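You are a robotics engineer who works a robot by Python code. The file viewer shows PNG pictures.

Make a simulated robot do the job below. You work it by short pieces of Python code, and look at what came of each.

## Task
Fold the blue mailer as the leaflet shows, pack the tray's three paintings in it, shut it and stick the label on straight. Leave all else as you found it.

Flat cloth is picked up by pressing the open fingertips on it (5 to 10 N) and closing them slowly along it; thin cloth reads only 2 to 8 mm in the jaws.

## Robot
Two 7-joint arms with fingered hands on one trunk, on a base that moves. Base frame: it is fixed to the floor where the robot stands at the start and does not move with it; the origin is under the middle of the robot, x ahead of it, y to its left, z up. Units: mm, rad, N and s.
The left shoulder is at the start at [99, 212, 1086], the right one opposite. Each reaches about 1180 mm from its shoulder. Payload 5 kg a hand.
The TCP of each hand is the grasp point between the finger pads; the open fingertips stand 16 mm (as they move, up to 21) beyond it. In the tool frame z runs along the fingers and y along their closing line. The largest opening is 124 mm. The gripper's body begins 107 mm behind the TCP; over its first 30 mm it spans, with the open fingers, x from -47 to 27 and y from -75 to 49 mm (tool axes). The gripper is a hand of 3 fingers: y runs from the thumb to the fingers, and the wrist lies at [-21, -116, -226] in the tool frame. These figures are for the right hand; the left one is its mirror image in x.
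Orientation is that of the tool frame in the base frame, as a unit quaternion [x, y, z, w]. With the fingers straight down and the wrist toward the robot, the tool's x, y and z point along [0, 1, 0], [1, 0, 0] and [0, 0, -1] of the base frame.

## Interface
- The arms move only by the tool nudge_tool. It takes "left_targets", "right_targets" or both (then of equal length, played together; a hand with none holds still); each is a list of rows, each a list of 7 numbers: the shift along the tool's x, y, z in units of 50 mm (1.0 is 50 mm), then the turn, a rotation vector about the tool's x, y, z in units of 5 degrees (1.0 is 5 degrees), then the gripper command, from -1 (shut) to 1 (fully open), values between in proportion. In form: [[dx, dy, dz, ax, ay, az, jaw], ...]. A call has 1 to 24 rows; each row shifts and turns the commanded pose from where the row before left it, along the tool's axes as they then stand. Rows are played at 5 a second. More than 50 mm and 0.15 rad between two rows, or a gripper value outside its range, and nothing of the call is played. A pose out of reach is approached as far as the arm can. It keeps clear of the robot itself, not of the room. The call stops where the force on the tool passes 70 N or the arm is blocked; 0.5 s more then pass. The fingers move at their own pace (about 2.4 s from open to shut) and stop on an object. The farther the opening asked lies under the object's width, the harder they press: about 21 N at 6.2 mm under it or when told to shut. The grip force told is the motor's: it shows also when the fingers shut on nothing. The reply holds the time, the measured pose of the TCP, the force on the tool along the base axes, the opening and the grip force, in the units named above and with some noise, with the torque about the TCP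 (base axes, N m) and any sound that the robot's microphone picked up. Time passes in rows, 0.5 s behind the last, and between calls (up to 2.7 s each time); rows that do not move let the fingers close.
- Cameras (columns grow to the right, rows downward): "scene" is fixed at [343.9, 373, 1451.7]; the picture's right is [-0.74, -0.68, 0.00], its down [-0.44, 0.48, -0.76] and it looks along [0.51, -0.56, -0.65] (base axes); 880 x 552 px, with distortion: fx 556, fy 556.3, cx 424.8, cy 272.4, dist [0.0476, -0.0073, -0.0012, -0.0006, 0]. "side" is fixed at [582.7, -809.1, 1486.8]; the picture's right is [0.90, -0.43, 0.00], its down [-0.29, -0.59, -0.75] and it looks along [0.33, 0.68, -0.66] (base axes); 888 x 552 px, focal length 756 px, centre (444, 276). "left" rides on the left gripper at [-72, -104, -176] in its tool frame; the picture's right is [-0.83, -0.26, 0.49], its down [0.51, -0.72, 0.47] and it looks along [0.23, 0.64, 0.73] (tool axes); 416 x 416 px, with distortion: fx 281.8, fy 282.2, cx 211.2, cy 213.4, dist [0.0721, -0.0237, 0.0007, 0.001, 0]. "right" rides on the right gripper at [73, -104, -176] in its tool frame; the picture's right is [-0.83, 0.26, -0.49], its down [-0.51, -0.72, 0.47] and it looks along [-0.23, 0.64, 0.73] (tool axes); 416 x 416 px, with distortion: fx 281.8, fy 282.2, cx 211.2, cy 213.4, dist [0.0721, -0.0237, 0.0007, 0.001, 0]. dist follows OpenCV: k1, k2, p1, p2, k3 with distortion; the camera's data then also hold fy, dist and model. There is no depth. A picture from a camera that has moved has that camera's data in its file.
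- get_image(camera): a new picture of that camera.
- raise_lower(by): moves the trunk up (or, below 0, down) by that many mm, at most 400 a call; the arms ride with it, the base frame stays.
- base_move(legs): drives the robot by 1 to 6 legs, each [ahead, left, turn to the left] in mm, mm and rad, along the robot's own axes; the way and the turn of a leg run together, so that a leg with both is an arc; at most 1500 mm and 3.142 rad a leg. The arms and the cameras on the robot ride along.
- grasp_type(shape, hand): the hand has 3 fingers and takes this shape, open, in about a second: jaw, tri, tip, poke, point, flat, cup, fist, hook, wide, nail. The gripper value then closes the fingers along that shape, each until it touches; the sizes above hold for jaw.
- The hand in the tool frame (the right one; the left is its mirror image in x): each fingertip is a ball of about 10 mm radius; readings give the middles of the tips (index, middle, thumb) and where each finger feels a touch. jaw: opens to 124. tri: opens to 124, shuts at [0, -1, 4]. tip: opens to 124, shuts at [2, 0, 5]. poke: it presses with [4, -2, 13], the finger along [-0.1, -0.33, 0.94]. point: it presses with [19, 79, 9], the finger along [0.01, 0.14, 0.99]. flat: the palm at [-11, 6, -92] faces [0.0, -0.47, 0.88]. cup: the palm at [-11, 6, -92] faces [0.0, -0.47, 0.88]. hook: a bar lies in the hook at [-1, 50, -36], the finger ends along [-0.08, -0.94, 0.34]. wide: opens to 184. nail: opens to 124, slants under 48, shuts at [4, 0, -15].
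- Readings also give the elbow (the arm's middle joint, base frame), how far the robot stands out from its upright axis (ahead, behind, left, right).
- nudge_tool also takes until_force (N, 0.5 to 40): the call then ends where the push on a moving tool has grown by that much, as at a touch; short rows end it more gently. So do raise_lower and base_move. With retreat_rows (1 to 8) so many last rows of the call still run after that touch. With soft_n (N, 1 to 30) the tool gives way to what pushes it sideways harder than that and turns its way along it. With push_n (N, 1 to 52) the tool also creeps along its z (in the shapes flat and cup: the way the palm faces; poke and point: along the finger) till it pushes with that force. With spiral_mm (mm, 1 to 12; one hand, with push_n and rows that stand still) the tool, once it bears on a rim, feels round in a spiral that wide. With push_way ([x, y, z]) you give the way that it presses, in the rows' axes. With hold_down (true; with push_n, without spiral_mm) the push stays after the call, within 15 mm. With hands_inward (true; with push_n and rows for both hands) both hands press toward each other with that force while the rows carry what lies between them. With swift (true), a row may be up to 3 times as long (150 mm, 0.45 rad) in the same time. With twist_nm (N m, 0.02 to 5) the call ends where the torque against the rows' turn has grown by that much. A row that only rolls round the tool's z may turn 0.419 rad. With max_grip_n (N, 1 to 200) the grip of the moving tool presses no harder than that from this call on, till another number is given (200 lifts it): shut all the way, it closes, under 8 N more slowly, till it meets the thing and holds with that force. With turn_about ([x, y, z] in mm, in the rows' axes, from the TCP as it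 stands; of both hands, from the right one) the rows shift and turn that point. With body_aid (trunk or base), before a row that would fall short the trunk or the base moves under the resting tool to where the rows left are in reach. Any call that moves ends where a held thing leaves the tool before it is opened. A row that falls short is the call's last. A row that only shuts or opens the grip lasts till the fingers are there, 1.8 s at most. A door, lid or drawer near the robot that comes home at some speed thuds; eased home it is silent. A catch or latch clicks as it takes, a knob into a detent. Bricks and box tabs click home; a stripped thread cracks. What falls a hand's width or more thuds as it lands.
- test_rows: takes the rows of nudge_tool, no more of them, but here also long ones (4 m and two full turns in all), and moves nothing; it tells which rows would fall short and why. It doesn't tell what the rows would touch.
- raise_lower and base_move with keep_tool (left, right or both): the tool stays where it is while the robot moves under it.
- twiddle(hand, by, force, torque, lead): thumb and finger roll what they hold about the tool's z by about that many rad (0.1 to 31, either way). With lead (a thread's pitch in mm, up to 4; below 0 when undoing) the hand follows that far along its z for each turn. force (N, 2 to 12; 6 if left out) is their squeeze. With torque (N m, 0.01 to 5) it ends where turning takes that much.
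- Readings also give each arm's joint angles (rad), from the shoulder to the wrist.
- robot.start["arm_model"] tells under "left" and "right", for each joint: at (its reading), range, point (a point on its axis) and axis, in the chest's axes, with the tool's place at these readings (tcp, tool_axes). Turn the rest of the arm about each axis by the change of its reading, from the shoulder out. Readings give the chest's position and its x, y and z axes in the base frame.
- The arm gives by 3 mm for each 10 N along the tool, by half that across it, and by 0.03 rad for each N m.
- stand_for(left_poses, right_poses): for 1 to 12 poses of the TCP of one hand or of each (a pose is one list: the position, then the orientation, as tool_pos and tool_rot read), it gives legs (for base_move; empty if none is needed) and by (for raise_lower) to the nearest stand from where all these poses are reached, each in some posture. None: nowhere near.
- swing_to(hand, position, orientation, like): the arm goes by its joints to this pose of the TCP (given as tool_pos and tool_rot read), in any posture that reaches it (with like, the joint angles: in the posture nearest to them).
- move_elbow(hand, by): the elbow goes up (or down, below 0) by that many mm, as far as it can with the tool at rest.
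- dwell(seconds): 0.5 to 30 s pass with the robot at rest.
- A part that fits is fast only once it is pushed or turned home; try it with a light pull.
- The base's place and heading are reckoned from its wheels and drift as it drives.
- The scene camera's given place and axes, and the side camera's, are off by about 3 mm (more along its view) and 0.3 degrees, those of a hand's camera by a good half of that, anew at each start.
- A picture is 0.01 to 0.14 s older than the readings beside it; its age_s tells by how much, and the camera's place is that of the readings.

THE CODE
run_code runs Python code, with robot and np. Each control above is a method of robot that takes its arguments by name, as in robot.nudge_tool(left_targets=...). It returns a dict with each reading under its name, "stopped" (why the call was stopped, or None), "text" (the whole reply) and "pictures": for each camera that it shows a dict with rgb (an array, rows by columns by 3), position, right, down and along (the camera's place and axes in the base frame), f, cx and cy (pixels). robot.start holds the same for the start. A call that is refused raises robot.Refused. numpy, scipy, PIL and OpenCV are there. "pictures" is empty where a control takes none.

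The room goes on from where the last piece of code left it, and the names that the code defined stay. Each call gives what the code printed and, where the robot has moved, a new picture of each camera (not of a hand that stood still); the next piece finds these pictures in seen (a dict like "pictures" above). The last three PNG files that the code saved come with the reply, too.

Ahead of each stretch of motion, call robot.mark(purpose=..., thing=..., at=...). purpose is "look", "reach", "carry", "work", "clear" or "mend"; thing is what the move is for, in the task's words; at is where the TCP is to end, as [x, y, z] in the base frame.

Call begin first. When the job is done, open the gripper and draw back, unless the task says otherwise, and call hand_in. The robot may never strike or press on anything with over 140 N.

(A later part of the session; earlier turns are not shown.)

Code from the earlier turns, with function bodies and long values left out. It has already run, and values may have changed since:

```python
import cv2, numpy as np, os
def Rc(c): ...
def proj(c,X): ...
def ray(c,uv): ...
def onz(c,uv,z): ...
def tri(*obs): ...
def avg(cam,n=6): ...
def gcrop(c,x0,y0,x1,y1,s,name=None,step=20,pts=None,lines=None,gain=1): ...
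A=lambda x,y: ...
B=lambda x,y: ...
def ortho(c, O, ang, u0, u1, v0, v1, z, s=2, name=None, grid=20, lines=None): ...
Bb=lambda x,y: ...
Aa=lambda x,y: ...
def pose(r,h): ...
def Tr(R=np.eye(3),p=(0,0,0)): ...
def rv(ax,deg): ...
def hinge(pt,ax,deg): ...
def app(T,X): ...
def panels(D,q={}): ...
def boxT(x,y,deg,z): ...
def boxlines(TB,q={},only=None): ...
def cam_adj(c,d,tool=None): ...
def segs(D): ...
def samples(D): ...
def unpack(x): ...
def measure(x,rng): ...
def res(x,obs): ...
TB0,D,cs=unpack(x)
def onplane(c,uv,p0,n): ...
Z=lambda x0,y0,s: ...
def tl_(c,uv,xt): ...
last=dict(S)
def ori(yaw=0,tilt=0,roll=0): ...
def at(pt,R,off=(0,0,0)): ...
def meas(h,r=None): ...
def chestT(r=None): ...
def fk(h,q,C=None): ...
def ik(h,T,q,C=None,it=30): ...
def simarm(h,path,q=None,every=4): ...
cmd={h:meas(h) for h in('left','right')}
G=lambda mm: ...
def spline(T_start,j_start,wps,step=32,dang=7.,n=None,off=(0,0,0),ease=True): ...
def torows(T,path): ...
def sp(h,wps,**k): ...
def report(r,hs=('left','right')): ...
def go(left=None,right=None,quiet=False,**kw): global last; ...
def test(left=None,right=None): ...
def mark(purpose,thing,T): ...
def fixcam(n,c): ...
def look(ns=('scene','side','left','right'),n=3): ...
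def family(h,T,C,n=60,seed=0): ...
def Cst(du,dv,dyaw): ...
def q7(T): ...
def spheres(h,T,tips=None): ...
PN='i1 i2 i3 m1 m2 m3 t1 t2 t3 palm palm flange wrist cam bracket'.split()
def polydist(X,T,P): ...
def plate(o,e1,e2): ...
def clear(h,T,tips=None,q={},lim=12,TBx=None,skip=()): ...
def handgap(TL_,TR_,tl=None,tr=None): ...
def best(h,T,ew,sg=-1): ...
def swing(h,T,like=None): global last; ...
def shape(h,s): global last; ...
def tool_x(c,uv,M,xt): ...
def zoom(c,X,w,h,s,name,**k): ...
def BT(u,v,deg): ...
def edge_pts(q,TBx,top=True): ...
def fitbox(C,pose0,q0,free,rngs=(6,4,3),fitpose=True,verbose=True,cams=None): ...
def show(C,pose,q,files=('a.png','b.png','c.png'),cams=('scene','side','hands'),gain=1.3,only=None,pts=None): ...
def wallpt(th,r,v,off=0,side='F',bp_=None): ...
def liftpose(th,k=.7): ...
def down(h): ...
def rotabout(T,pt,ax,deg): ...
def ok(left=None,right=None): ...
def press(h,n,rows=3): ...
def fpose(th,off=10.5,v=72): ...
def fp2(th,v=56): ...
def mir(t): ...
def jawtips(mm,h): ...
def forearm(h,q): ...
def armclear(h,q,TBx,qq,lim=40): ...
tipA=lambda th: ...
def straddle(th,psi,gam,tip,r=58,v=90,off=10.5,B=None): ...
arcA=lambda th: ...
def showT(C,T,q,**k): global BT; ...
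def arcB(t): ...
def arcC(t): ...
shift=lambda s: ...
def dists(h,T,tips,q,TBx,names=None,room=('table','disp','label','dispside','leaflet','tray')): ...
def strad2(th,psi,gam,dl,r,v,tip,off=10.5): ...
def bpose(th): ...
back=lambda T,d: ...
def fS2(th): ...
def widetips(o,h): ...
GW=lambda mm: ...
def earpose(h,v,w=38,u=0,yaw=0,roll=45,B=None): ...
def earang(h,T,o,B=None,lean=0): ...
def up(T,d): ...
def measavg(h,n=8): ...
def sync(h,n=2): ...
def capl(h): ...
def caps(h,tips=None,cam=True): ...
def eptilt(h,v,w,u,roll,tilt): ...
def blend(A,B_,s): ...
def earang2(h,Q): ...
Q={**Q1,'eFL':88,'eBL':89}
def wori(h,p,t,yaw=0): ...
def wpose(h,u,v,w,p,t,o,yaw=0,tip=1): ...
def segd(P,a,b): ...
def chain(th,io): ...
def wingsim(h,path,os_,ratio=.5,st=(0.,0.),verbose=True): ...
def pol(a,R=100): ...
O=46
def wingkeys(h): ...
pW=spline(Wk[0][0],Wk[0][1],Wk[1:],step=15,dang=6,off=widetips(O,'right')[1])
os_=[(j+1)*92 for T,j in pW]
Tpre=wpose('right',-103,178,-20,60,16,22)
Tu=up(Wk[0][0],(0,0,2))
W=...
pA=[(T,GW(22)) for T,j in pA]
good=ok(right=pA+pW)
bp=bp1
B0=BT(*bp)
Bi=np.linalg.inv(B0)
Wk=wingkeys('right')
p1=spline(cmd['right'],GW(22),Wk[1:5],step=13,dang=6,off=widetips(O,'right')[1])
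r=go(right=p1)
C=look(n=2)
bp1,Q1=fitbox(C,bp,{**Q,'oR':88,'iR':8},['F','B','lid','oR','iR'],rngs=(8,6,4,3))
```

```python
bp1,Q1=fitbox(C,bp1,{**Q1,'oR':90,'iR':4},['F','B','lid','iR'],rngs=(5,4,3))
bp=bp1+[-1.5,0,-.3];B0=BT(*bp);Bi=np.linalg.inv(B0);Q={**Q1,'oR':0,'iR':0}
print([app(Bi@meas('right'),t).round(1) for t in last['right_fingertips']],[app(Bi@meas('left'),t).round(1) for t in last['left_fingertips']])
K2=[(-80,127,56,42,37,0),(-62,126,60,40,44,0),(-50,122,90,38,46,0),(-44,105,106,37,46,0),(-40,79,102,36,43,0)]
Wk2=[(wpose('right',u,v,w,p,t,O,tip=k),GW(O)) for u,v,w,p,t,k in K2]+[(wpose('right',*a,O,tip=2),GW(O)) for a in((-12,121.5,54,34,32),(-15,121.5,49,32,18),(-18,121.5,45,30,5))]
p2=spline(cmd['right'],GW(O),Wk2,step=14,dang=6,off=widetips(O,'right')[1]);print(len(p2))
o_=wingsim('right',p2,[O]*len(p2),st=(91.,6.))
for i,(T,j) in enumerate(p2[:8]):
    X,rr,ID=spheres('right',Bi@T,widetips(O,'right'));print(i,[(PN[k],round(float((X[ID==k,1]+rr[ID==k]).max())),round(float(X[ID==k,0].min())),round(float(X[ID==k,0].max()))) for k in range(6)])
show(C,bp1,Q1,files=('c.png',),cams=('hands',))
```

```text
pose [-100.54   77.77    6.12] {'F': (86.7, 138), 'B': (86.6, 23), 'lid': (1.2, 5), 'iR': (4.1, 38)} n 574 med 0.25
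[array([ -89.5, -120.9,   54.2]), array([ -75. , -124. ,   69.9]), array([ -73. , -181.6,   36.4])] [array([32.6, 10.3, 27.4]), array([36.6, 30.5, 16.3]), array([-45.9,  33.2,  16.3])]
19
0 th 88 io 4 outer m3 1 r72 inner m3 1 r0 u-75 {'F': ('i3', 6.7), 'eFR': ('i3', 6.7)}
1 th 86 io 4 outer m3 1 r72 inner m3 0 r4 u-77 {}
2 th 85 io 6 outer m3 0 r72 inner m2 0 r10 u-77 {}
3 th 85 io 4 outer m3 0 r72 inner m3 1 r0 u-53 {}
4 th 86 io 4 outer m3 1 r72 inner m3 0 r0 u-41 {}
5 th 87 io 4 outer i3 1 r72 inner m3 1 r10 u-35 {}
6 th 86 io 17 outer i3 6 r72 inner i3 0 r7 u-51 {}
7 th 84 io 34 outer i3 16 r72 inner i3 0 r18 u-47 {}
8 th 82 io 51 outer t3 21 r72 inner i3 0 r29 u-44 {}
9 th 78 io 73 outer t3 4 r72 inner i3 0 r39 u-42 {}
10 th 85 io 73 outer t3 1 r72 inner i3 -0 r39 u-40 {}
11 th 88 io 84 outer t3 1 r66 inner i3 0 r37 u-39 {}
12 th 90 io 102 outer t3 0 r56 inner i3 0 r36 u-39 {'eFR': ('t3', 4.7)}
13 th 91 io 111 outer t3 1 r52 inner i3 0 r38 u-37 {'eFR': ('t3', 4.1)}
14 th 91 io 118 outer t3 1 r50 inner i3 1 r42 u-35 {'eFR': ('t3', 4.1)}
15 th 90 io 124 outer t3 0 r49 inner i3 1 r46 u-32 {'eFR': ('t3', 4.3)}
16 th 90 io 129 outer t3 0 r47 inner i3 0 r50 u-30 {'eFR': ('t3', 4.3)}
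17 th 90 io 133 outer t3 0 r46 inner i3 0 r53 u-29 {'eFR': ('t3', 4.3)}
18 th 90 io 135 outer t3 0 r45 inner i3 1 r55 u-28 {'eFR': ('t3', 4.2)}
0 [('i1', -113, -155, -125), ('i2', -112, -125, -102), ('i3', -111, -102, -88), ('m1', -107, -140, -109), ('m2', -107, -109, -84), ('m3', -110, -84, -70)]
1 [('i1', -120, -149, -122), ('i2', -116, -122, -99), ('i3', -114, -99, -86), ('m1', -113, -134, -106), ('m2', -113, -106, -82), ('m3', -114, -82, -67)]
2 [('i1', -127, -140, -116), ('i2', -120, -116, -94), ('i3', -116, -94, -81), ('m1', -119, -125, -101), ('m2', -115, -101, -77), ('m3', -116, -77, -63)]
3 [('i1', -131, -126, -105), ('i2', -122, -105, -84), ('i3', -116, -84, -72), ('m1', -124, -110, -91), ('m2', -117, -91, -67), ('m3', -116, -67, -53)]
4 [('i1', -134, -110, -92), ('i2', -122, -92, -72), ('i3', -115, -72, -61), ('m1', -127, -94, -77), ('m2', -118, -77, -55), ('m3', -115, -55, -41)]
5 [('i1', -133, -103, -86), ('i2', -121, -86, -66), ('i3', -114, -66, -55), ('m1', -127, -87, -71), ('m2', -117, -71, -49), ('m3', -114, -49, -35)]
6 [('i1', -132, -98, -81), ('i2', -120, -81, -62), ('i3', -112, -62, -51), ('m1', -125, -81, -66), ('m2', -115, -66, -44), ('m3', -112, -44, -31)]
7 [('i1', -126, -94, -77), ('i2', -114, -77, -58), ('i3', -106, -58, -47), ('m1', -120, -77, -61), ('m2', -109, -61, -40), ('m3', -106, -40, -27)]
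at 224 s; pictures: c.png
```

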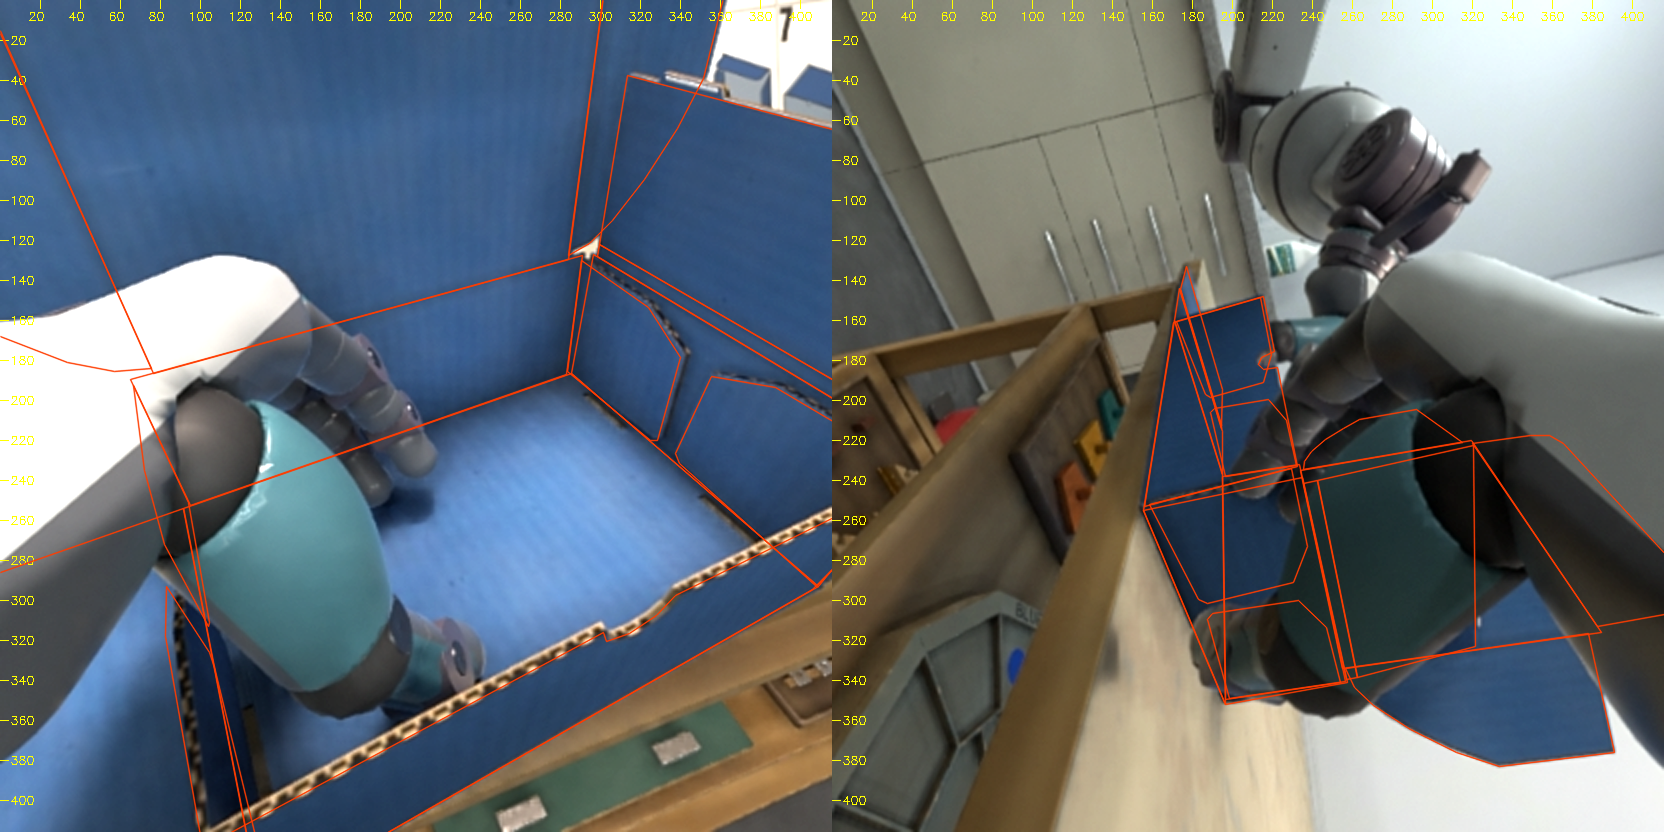

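```python
K2=[(-80,127,60,42,39,0),(-63,126,68,40,47,0),(-50,122,92,38,47,0),(-44,105,106,37,46,0),(-40,79,102,36,43,0)]
Wk2=[(wpose('right',u,v,w,p,t,O,tip=k),GW(O)) for u,v,w,p,t,k in K2]+[(wpose('right',*a,O,tip=2),GW(O)) for a in((-12,121.5,54,34,32),(-15,121.5,49,32,18),(-18,121.5,45,30,5))]
p2=spline(cmd['right'],GW(O),Wk2,step=14,dang=6,off=widetips(O,'right')[1]);print(len(p2))
q=np.array(last['right_joint angles']);mn=[]
for i,(T,j) in enumerate(p2):
    q,e,pts=ik('right',T,q);a=armclear('right',q,B0,{**Q,'oR':90,'iR':90});c=clear('right',T,widetips(O,'right'),{**Q,'oR':90,'iR':90},TBx=B0,lim=25,skip=('oR','sR','iR','eFR','eBR','F'))
    print(i,round(e,3),a,c,app(Bi@T,widetips(O,'right')[2]).round())
```

```text
18
0 0.0 {} {'table': ('t3', 24.2)} [ -68. -182.   35.]
1 0.0 {} {'table': ('t3', 23.8)} [ -60. -182.   35.]
2 0.0 {} {'table': ('t3', 24.5)} [ -51. -180.   36.]
3 0.0 {} {'table': ('t3', 24.9)} [ -39. -177.   36.]
4 0.0 {} {} [ -25. -172.   38.]
5 0.0 {} {} [ -18. -171.   50.]
6 0.0 {} {} [ -13. -167.   62.]
7 0.0 {} {} [ -10. -158.   72.]
8 0.0 {} {} [  -8. -146.   74.]
9 0.0 {} {} [  -7. -132.   73.]
10 0.0 {} {} [  -8. -126.   69.]
11 0.0 {} {} [ -11. -122.   58.]
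12 0.0 {} {} [ -13. -121.   52.]
13 0.0 {} {} [ -14. -121.   50.]
14 0.0 {} {} [ -15. -122.   49.]
15 0.0 {} {} [ -16. -122.   47.]
16 0.0 {} {} [ -18. -122.   46.]
17 0.0 {} {} [ -18. -121.   45.]
at 224 s; pictures: none, as the robot has not moved
```

```python
mark('work','right inner wall of the mailer',p2[-1][0])
r=go(right=p2[:10]);report(r,['left'])
C=look(n=2)
bp1,Q1=fitbox(C,bp,{**Q,'oR':82,'iR':74},['F','B','lid'],rngs=(6,4,3))
show(C,bp1,Q1)
```

```text
t 226.7 stopped: None ["right joints allow a turn about the tool's z of: [2.094, -1.92]"]
  right tcp [-112.4  -33.9   94.4] off [0.2 0.3 0.5] 0.2deg F [ 1.3 -1.7  2. ] open 46.3 0.1 elbow [-510. -458.   85.] q [1.508, 0.908, -0.829, 1.796, 2.503, -1.11, -1.876]
     tips [[-134.4, -7.3, 106.3], [-114.0, -6.3, 119.1], [-95.1, -53.7, 73.4]] {'right_touch': [[13.0, 35.4, 15.8], None, None], "right joints allow a turn about the tool's z of": [2.094, -1.92]}
t 226.7 stopped: None ["right joints allow a turn about the tool's z of: [2.094, -1.92]"]
  left tcp [-110.5  104.7   25.2] off [2.9 0.4 1. ] 0.3deg F [ 0.9  2.4 15.7] open 63.8 0.0 elbow [-309.  674.  112.] q [1.625, 0.944, -1.11, 2.354, 0.634, -1.194, 1.618]
     tips [[-70.8, 92.0, 28.7], [-69.0, 112.5, 17.6], [-152.8, 105.7, 17.1]] {'left_still pressing with': 15, 'left_touch': [None, None, [8.3, -47.7, 15.0]]}
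pose [-101.29   78.18    6.07] {'F': (86.6, 159), 'B': (86.3, 25), 'lid': (1.5, 4)} n 582 med 0.38
at 227 s; pictures: scene, right, side, a.png, b.png, c.png
```

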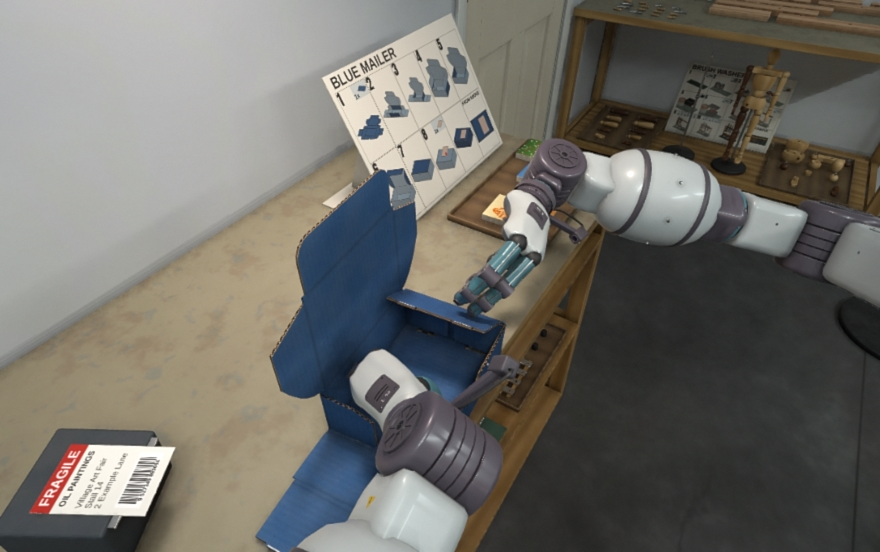

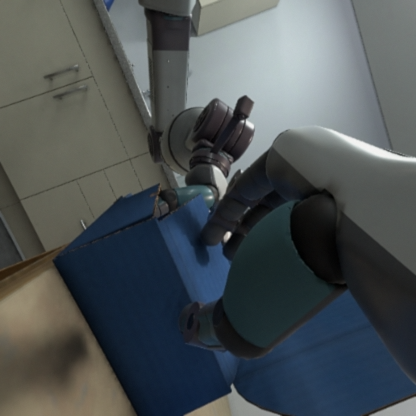

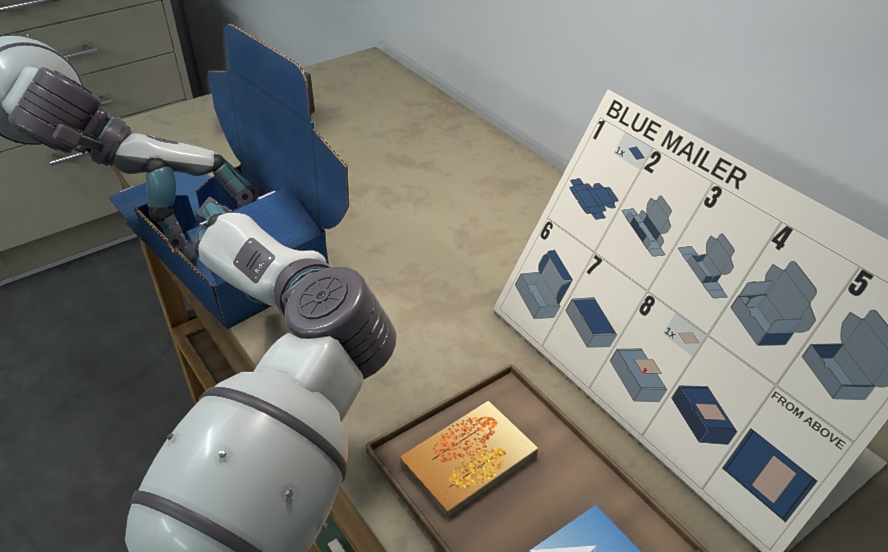

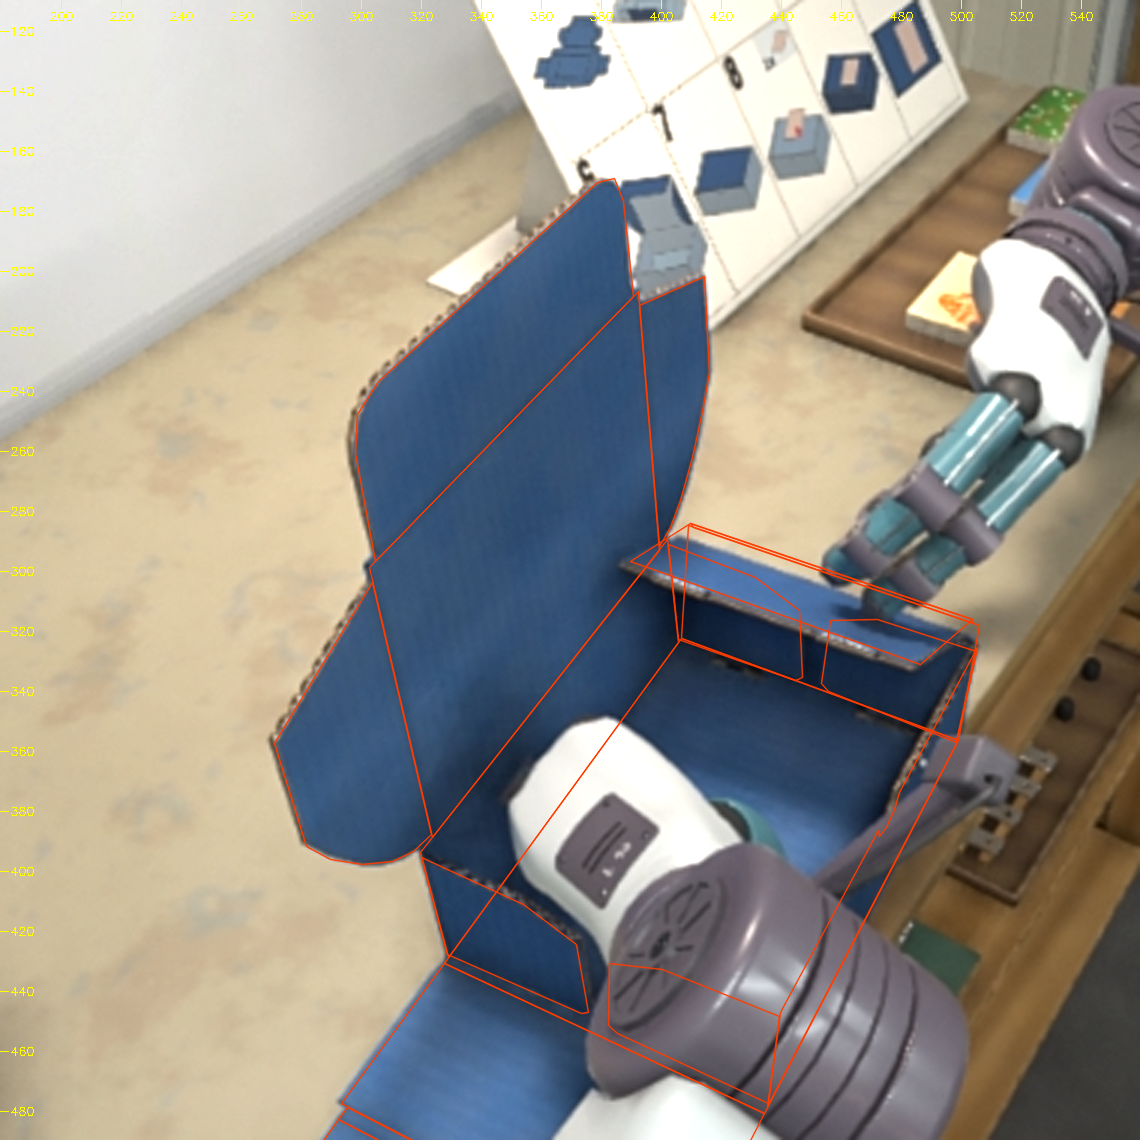

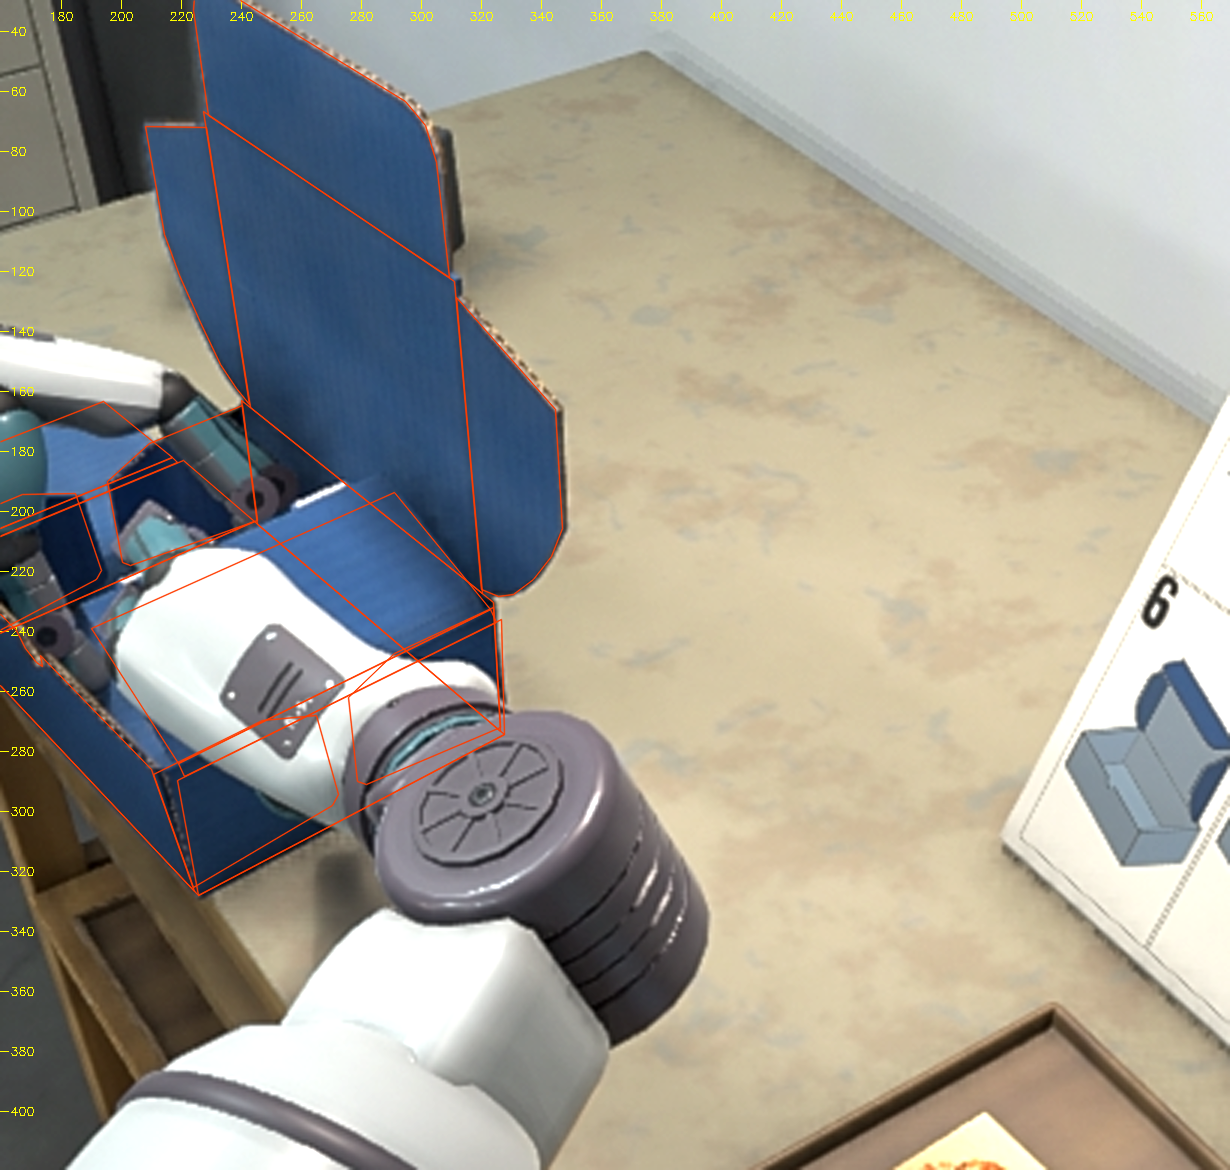

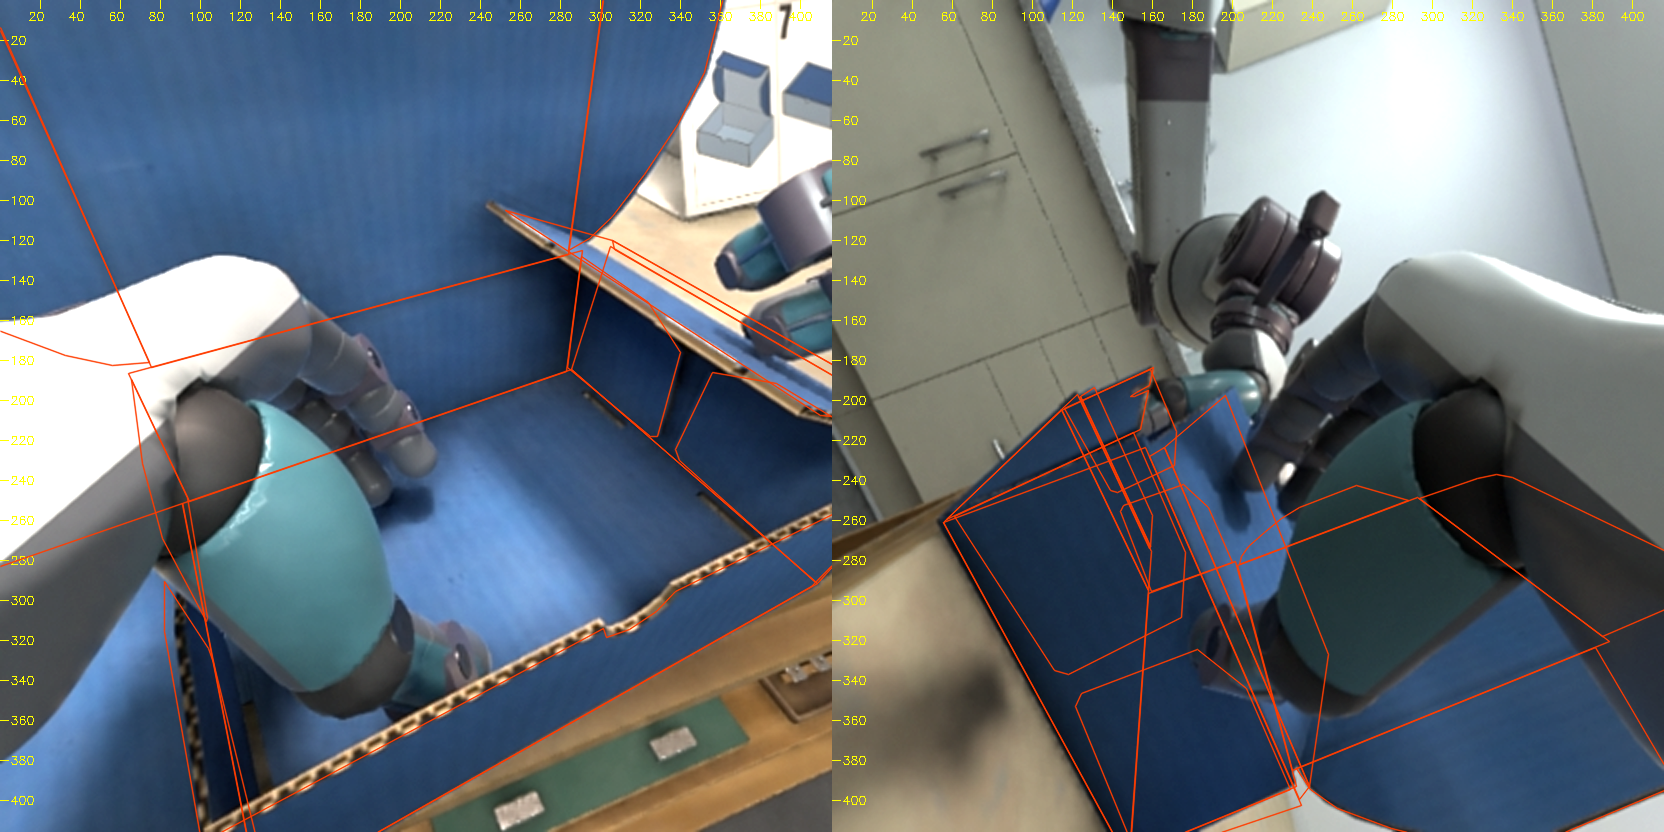

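```python
r=go(right=p2[10:]);report(r,['left'])
C=look(n=2)
bp1,Q1=fitbox(C,bp1,{**Q1,'oR':90,'iR':137},['F','B','lid'],rngs=(6,4,3))
show(C,bp1,Q1,files=('a.png','c.png'),cams=('scene','hands'))
print([app(np.linalg.inv(BT(*bp1))@meas('right'),t).round(1) for t in last['right_fingertips']])
```

```text
t 228.8 stopped: None ["right joints allow a turn about the tool's z of: [3.142, -3.316]"]
  right tcp [-113.6  -11.1   51.1] off [0.3 1.7 0. ] 0.3deg F [0.1 1.2 2.5] open 45.4 0.0 elbow [-485. -474.  178.] q [1.85, 0.958, -1.196, 2.086, 1.682, -0.901, -1.035]
     tips [[-123.1, 20.4, 44.8], [-102.4, 23.9, 56.8], [-107.1, -43.5, 45.2]] {'right_touch': [[11.1, 26.9, 11.0], None, None], "right joints allow a turn about the tool's z of": [3.142, -3.316]}
t 228.8 stopped: None ["right joints allow a turn about the tool's z of: [3.142, -3.316]"]
  left tcp [-112.8  104.7   24.3] off [0.7 0.4 0.1] 0.2deg F [-0.9  3.8 13.7] open 62.4 0.0 elbow [-311.  674.  113.] q [1.62, 0.944, -1.114, 2.353, 0.63, -1.19, 1.618]
     tips [[-73.1, 91.8, 27.9], [-71.2, 112.3, 16.7], [-154.3, 106.0, 16.3]] {'left_still pressing with': 15, 'left_touch': [None, None, [8.5, -44.8, 15.6]]}
pose [-101.28   77.24    6.06] {'F': (87.1, 108), 'B': (86.1, 24), 'lid': (1.7, 9)} n 537 med 0.38
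[array([-27.7, -54.2,  43.8]), array([ -6.7, -53. ,  55.8]), array([ -18.5, -119.5,   44.2])]
at 229 s; pictures: scene, right, side, a.png, c.png
```

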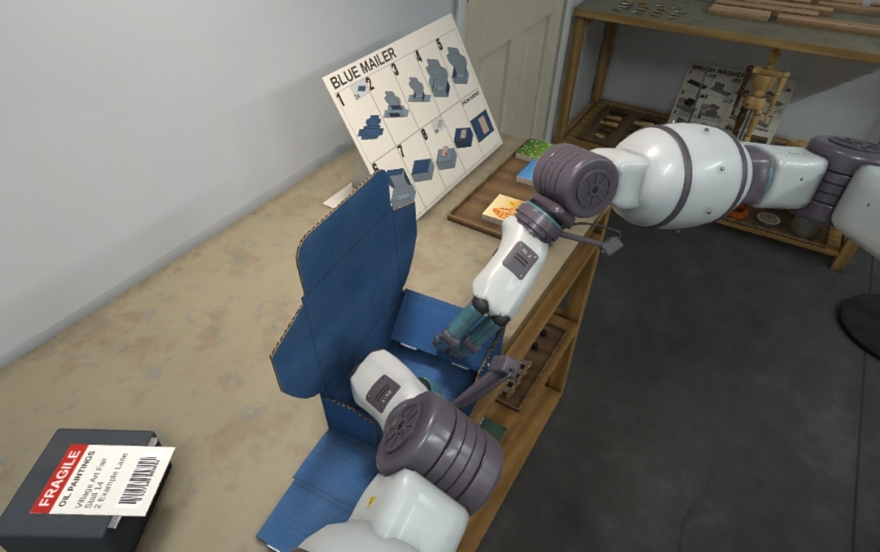

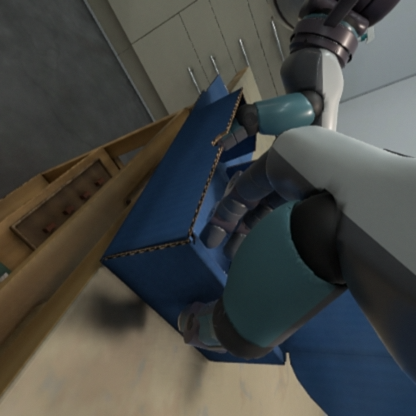

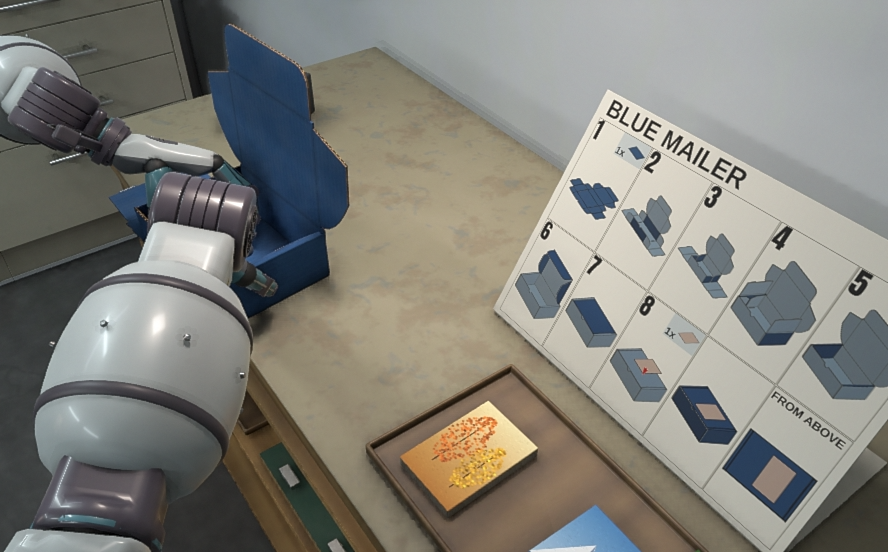

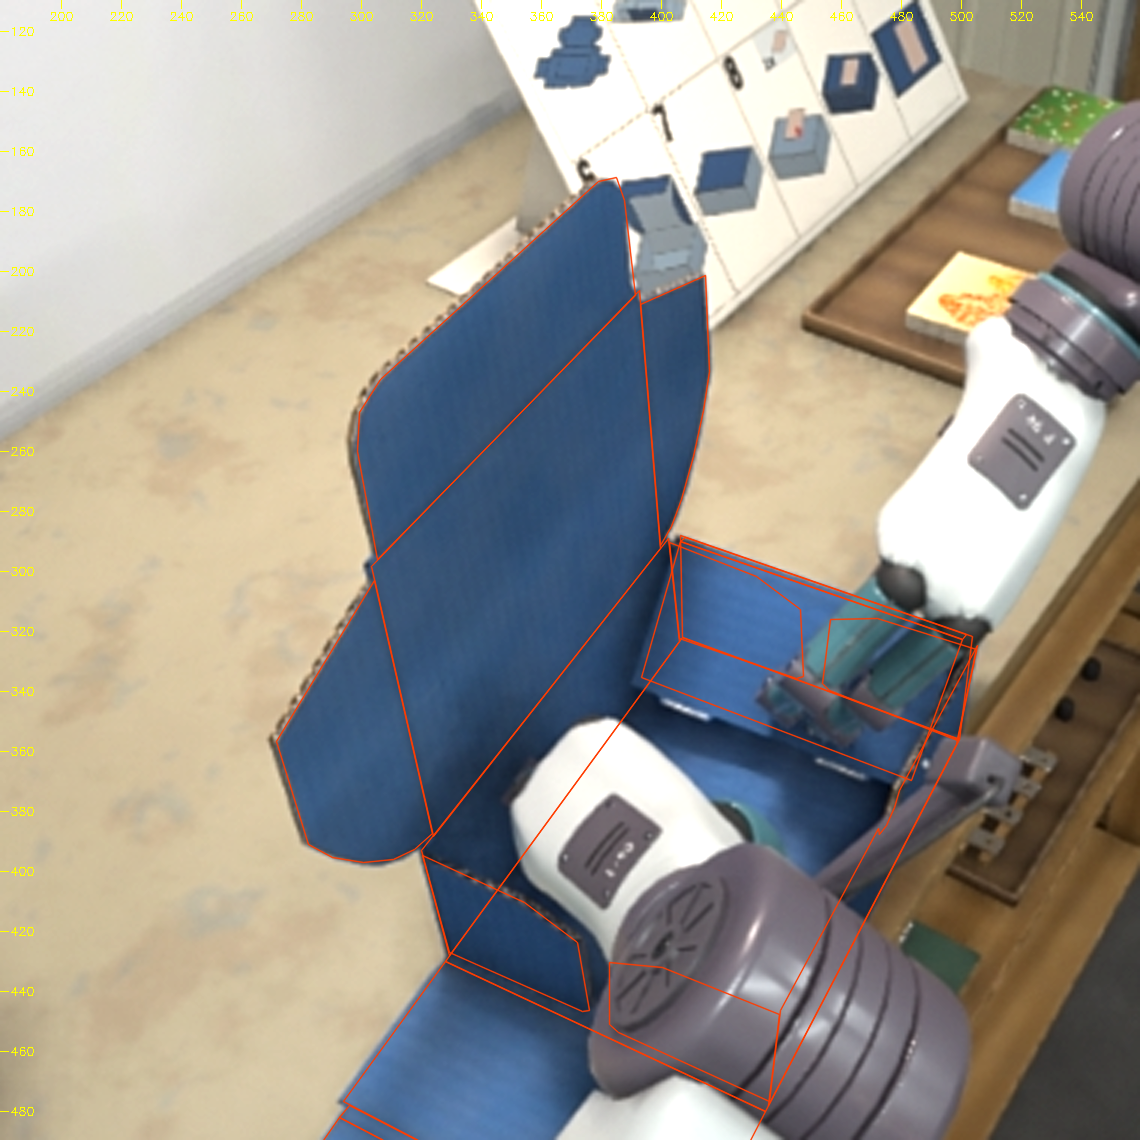

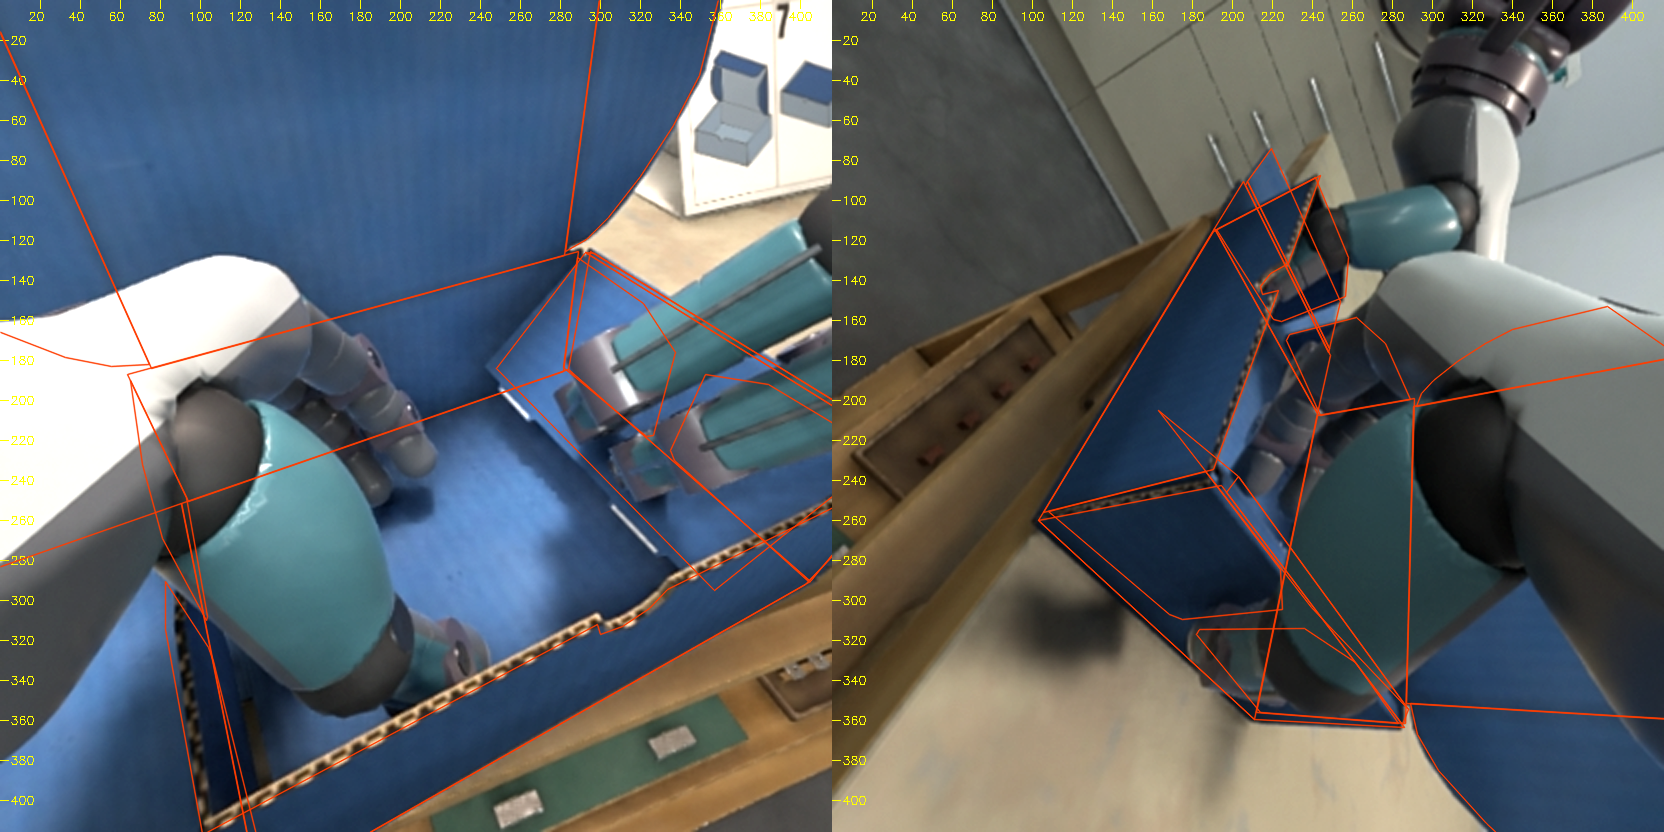

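```python
bp=bp1;B0=BT(*bp);Bi=np.linalg.inv(B0)
R0=cmd['right'].copy();Rend=B0@at((-16,-105.5,30),wori('right',28,0))
oo=[39,32,26,20,14,8,2,0,0,0,0];ss=[.05,.2,.36,.52,.68,.82,.93,1,1,1,1]
pR=[(blend(R0,Rend,s),GW(o)) for s,o in zip(ss,oo)]
print(clear('right',Rend,widetips(8,'right'),{**Q1,'oR':90,'iR':180},TBx=B0,lim=10))
r=go(right=pR);report(r,['left']);print(r['text'][-400:])
C=look(n=2)
bp1,Q1=fitbox(C,bp,{**Q1,'oR':90,'iR':180},['F','B','lid'],rngs=(6,4,3))
show(C,bp1,Q1,files=('a.png','c.png'),cams=('scene','hands'))
print([app(np.linalg.inv(BT(*bp1))@meas('right'),t).round(1) for t in last['right_fingertips']])
```

```text
{'eFR': ('i3', 1.4), 'eBR': ('m3', 1.4), 'oR': ('t3', -2.0), 'iR': ('i3', -0.5)}
t 231.5 stopped: None ["right joints allow a turn about the tool's z of: [2.443, -3.316]"]
  right tcp [-107.3  -27.2   32.7] off [-1.2  2.2  1.7] 0.5deg F [-0.8  4.8  4.1] open 27.8 16.6 elbow [-483. -477.  178.] q [1.861, 0.948, -1.222, 2.068, 1.62, -0.948, -0.99]
     tips [[-114.7, -3.2, 25.2], [-95.0, -4.5, 37.0], [-105.5, -44.6, 30.0]] {'right_mean force': [-2.23, 5.15, 4.9], 'right_touch': [[9.0, 17.8, 6.3], [-15.0, 14.0, 6.2], [1.2, -8.7, 1.7]], "right joints allow a turn about the tool's z of": [2.443, -3.316]}
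t 231.5 stopped: None ["right joints allow a turn about the tool's z of: [2.443, -3.316]"]
  left tcp [-113.3  104.6   22.6] off [ 0.1  0.3 -1.6] 0.2deg F [-1.7  1.4 14.8] open 62.1 0.2 elbow [-312.  674.  111.] q [1.616, 0.944, -1.112, 2.354, 0.627, -1.19, 1.62]
     tips [[-73.6, 91.7, 26.2], [-70.3, 111.6, 15.3], [-153.7, 105.6, 16.0]] {'left_mean force': [-0.93, 0.95, 14.4], 'left_still pressing with': 15, 'left_touch': [None, None, [6.7, -45.4, 15.2]]}
61, 0.948, -1.222, 2.068, 1.62, -0.948, -0.99]
right_elbow: [389.6, -584.2, 998.5]
right joints allow a turn about the tool's z of: [2.443, -3.316]
trunk travel left (down, up): [-276.0, 288.0]
robot x, y, heading: [3.1, -0.1, -0.001]
stands out: [732.0, 298.0, 668.0, 667.0]
chest position: [81.8, -0.1, 1100.2]
chest axes: [[0.8093, -0.0003, -0.5874], [0.0, 1.0, -0.0004], [0.5874, 0.0004, 0.8093]]
pose [-101.26   77.24    6.08] {'F': (86.9, 113), 'B': (86.1, 24), 'lid': (1.8, 5)} n 528 med 0.31
[array([-21.8, -78.6,  24.2]), array([ -2.5, -82. ,  36. ]), array([ -17.1, -120.7,   29. ])]
at 232 s; pictures: scene, right, side, a.png, c.png
```

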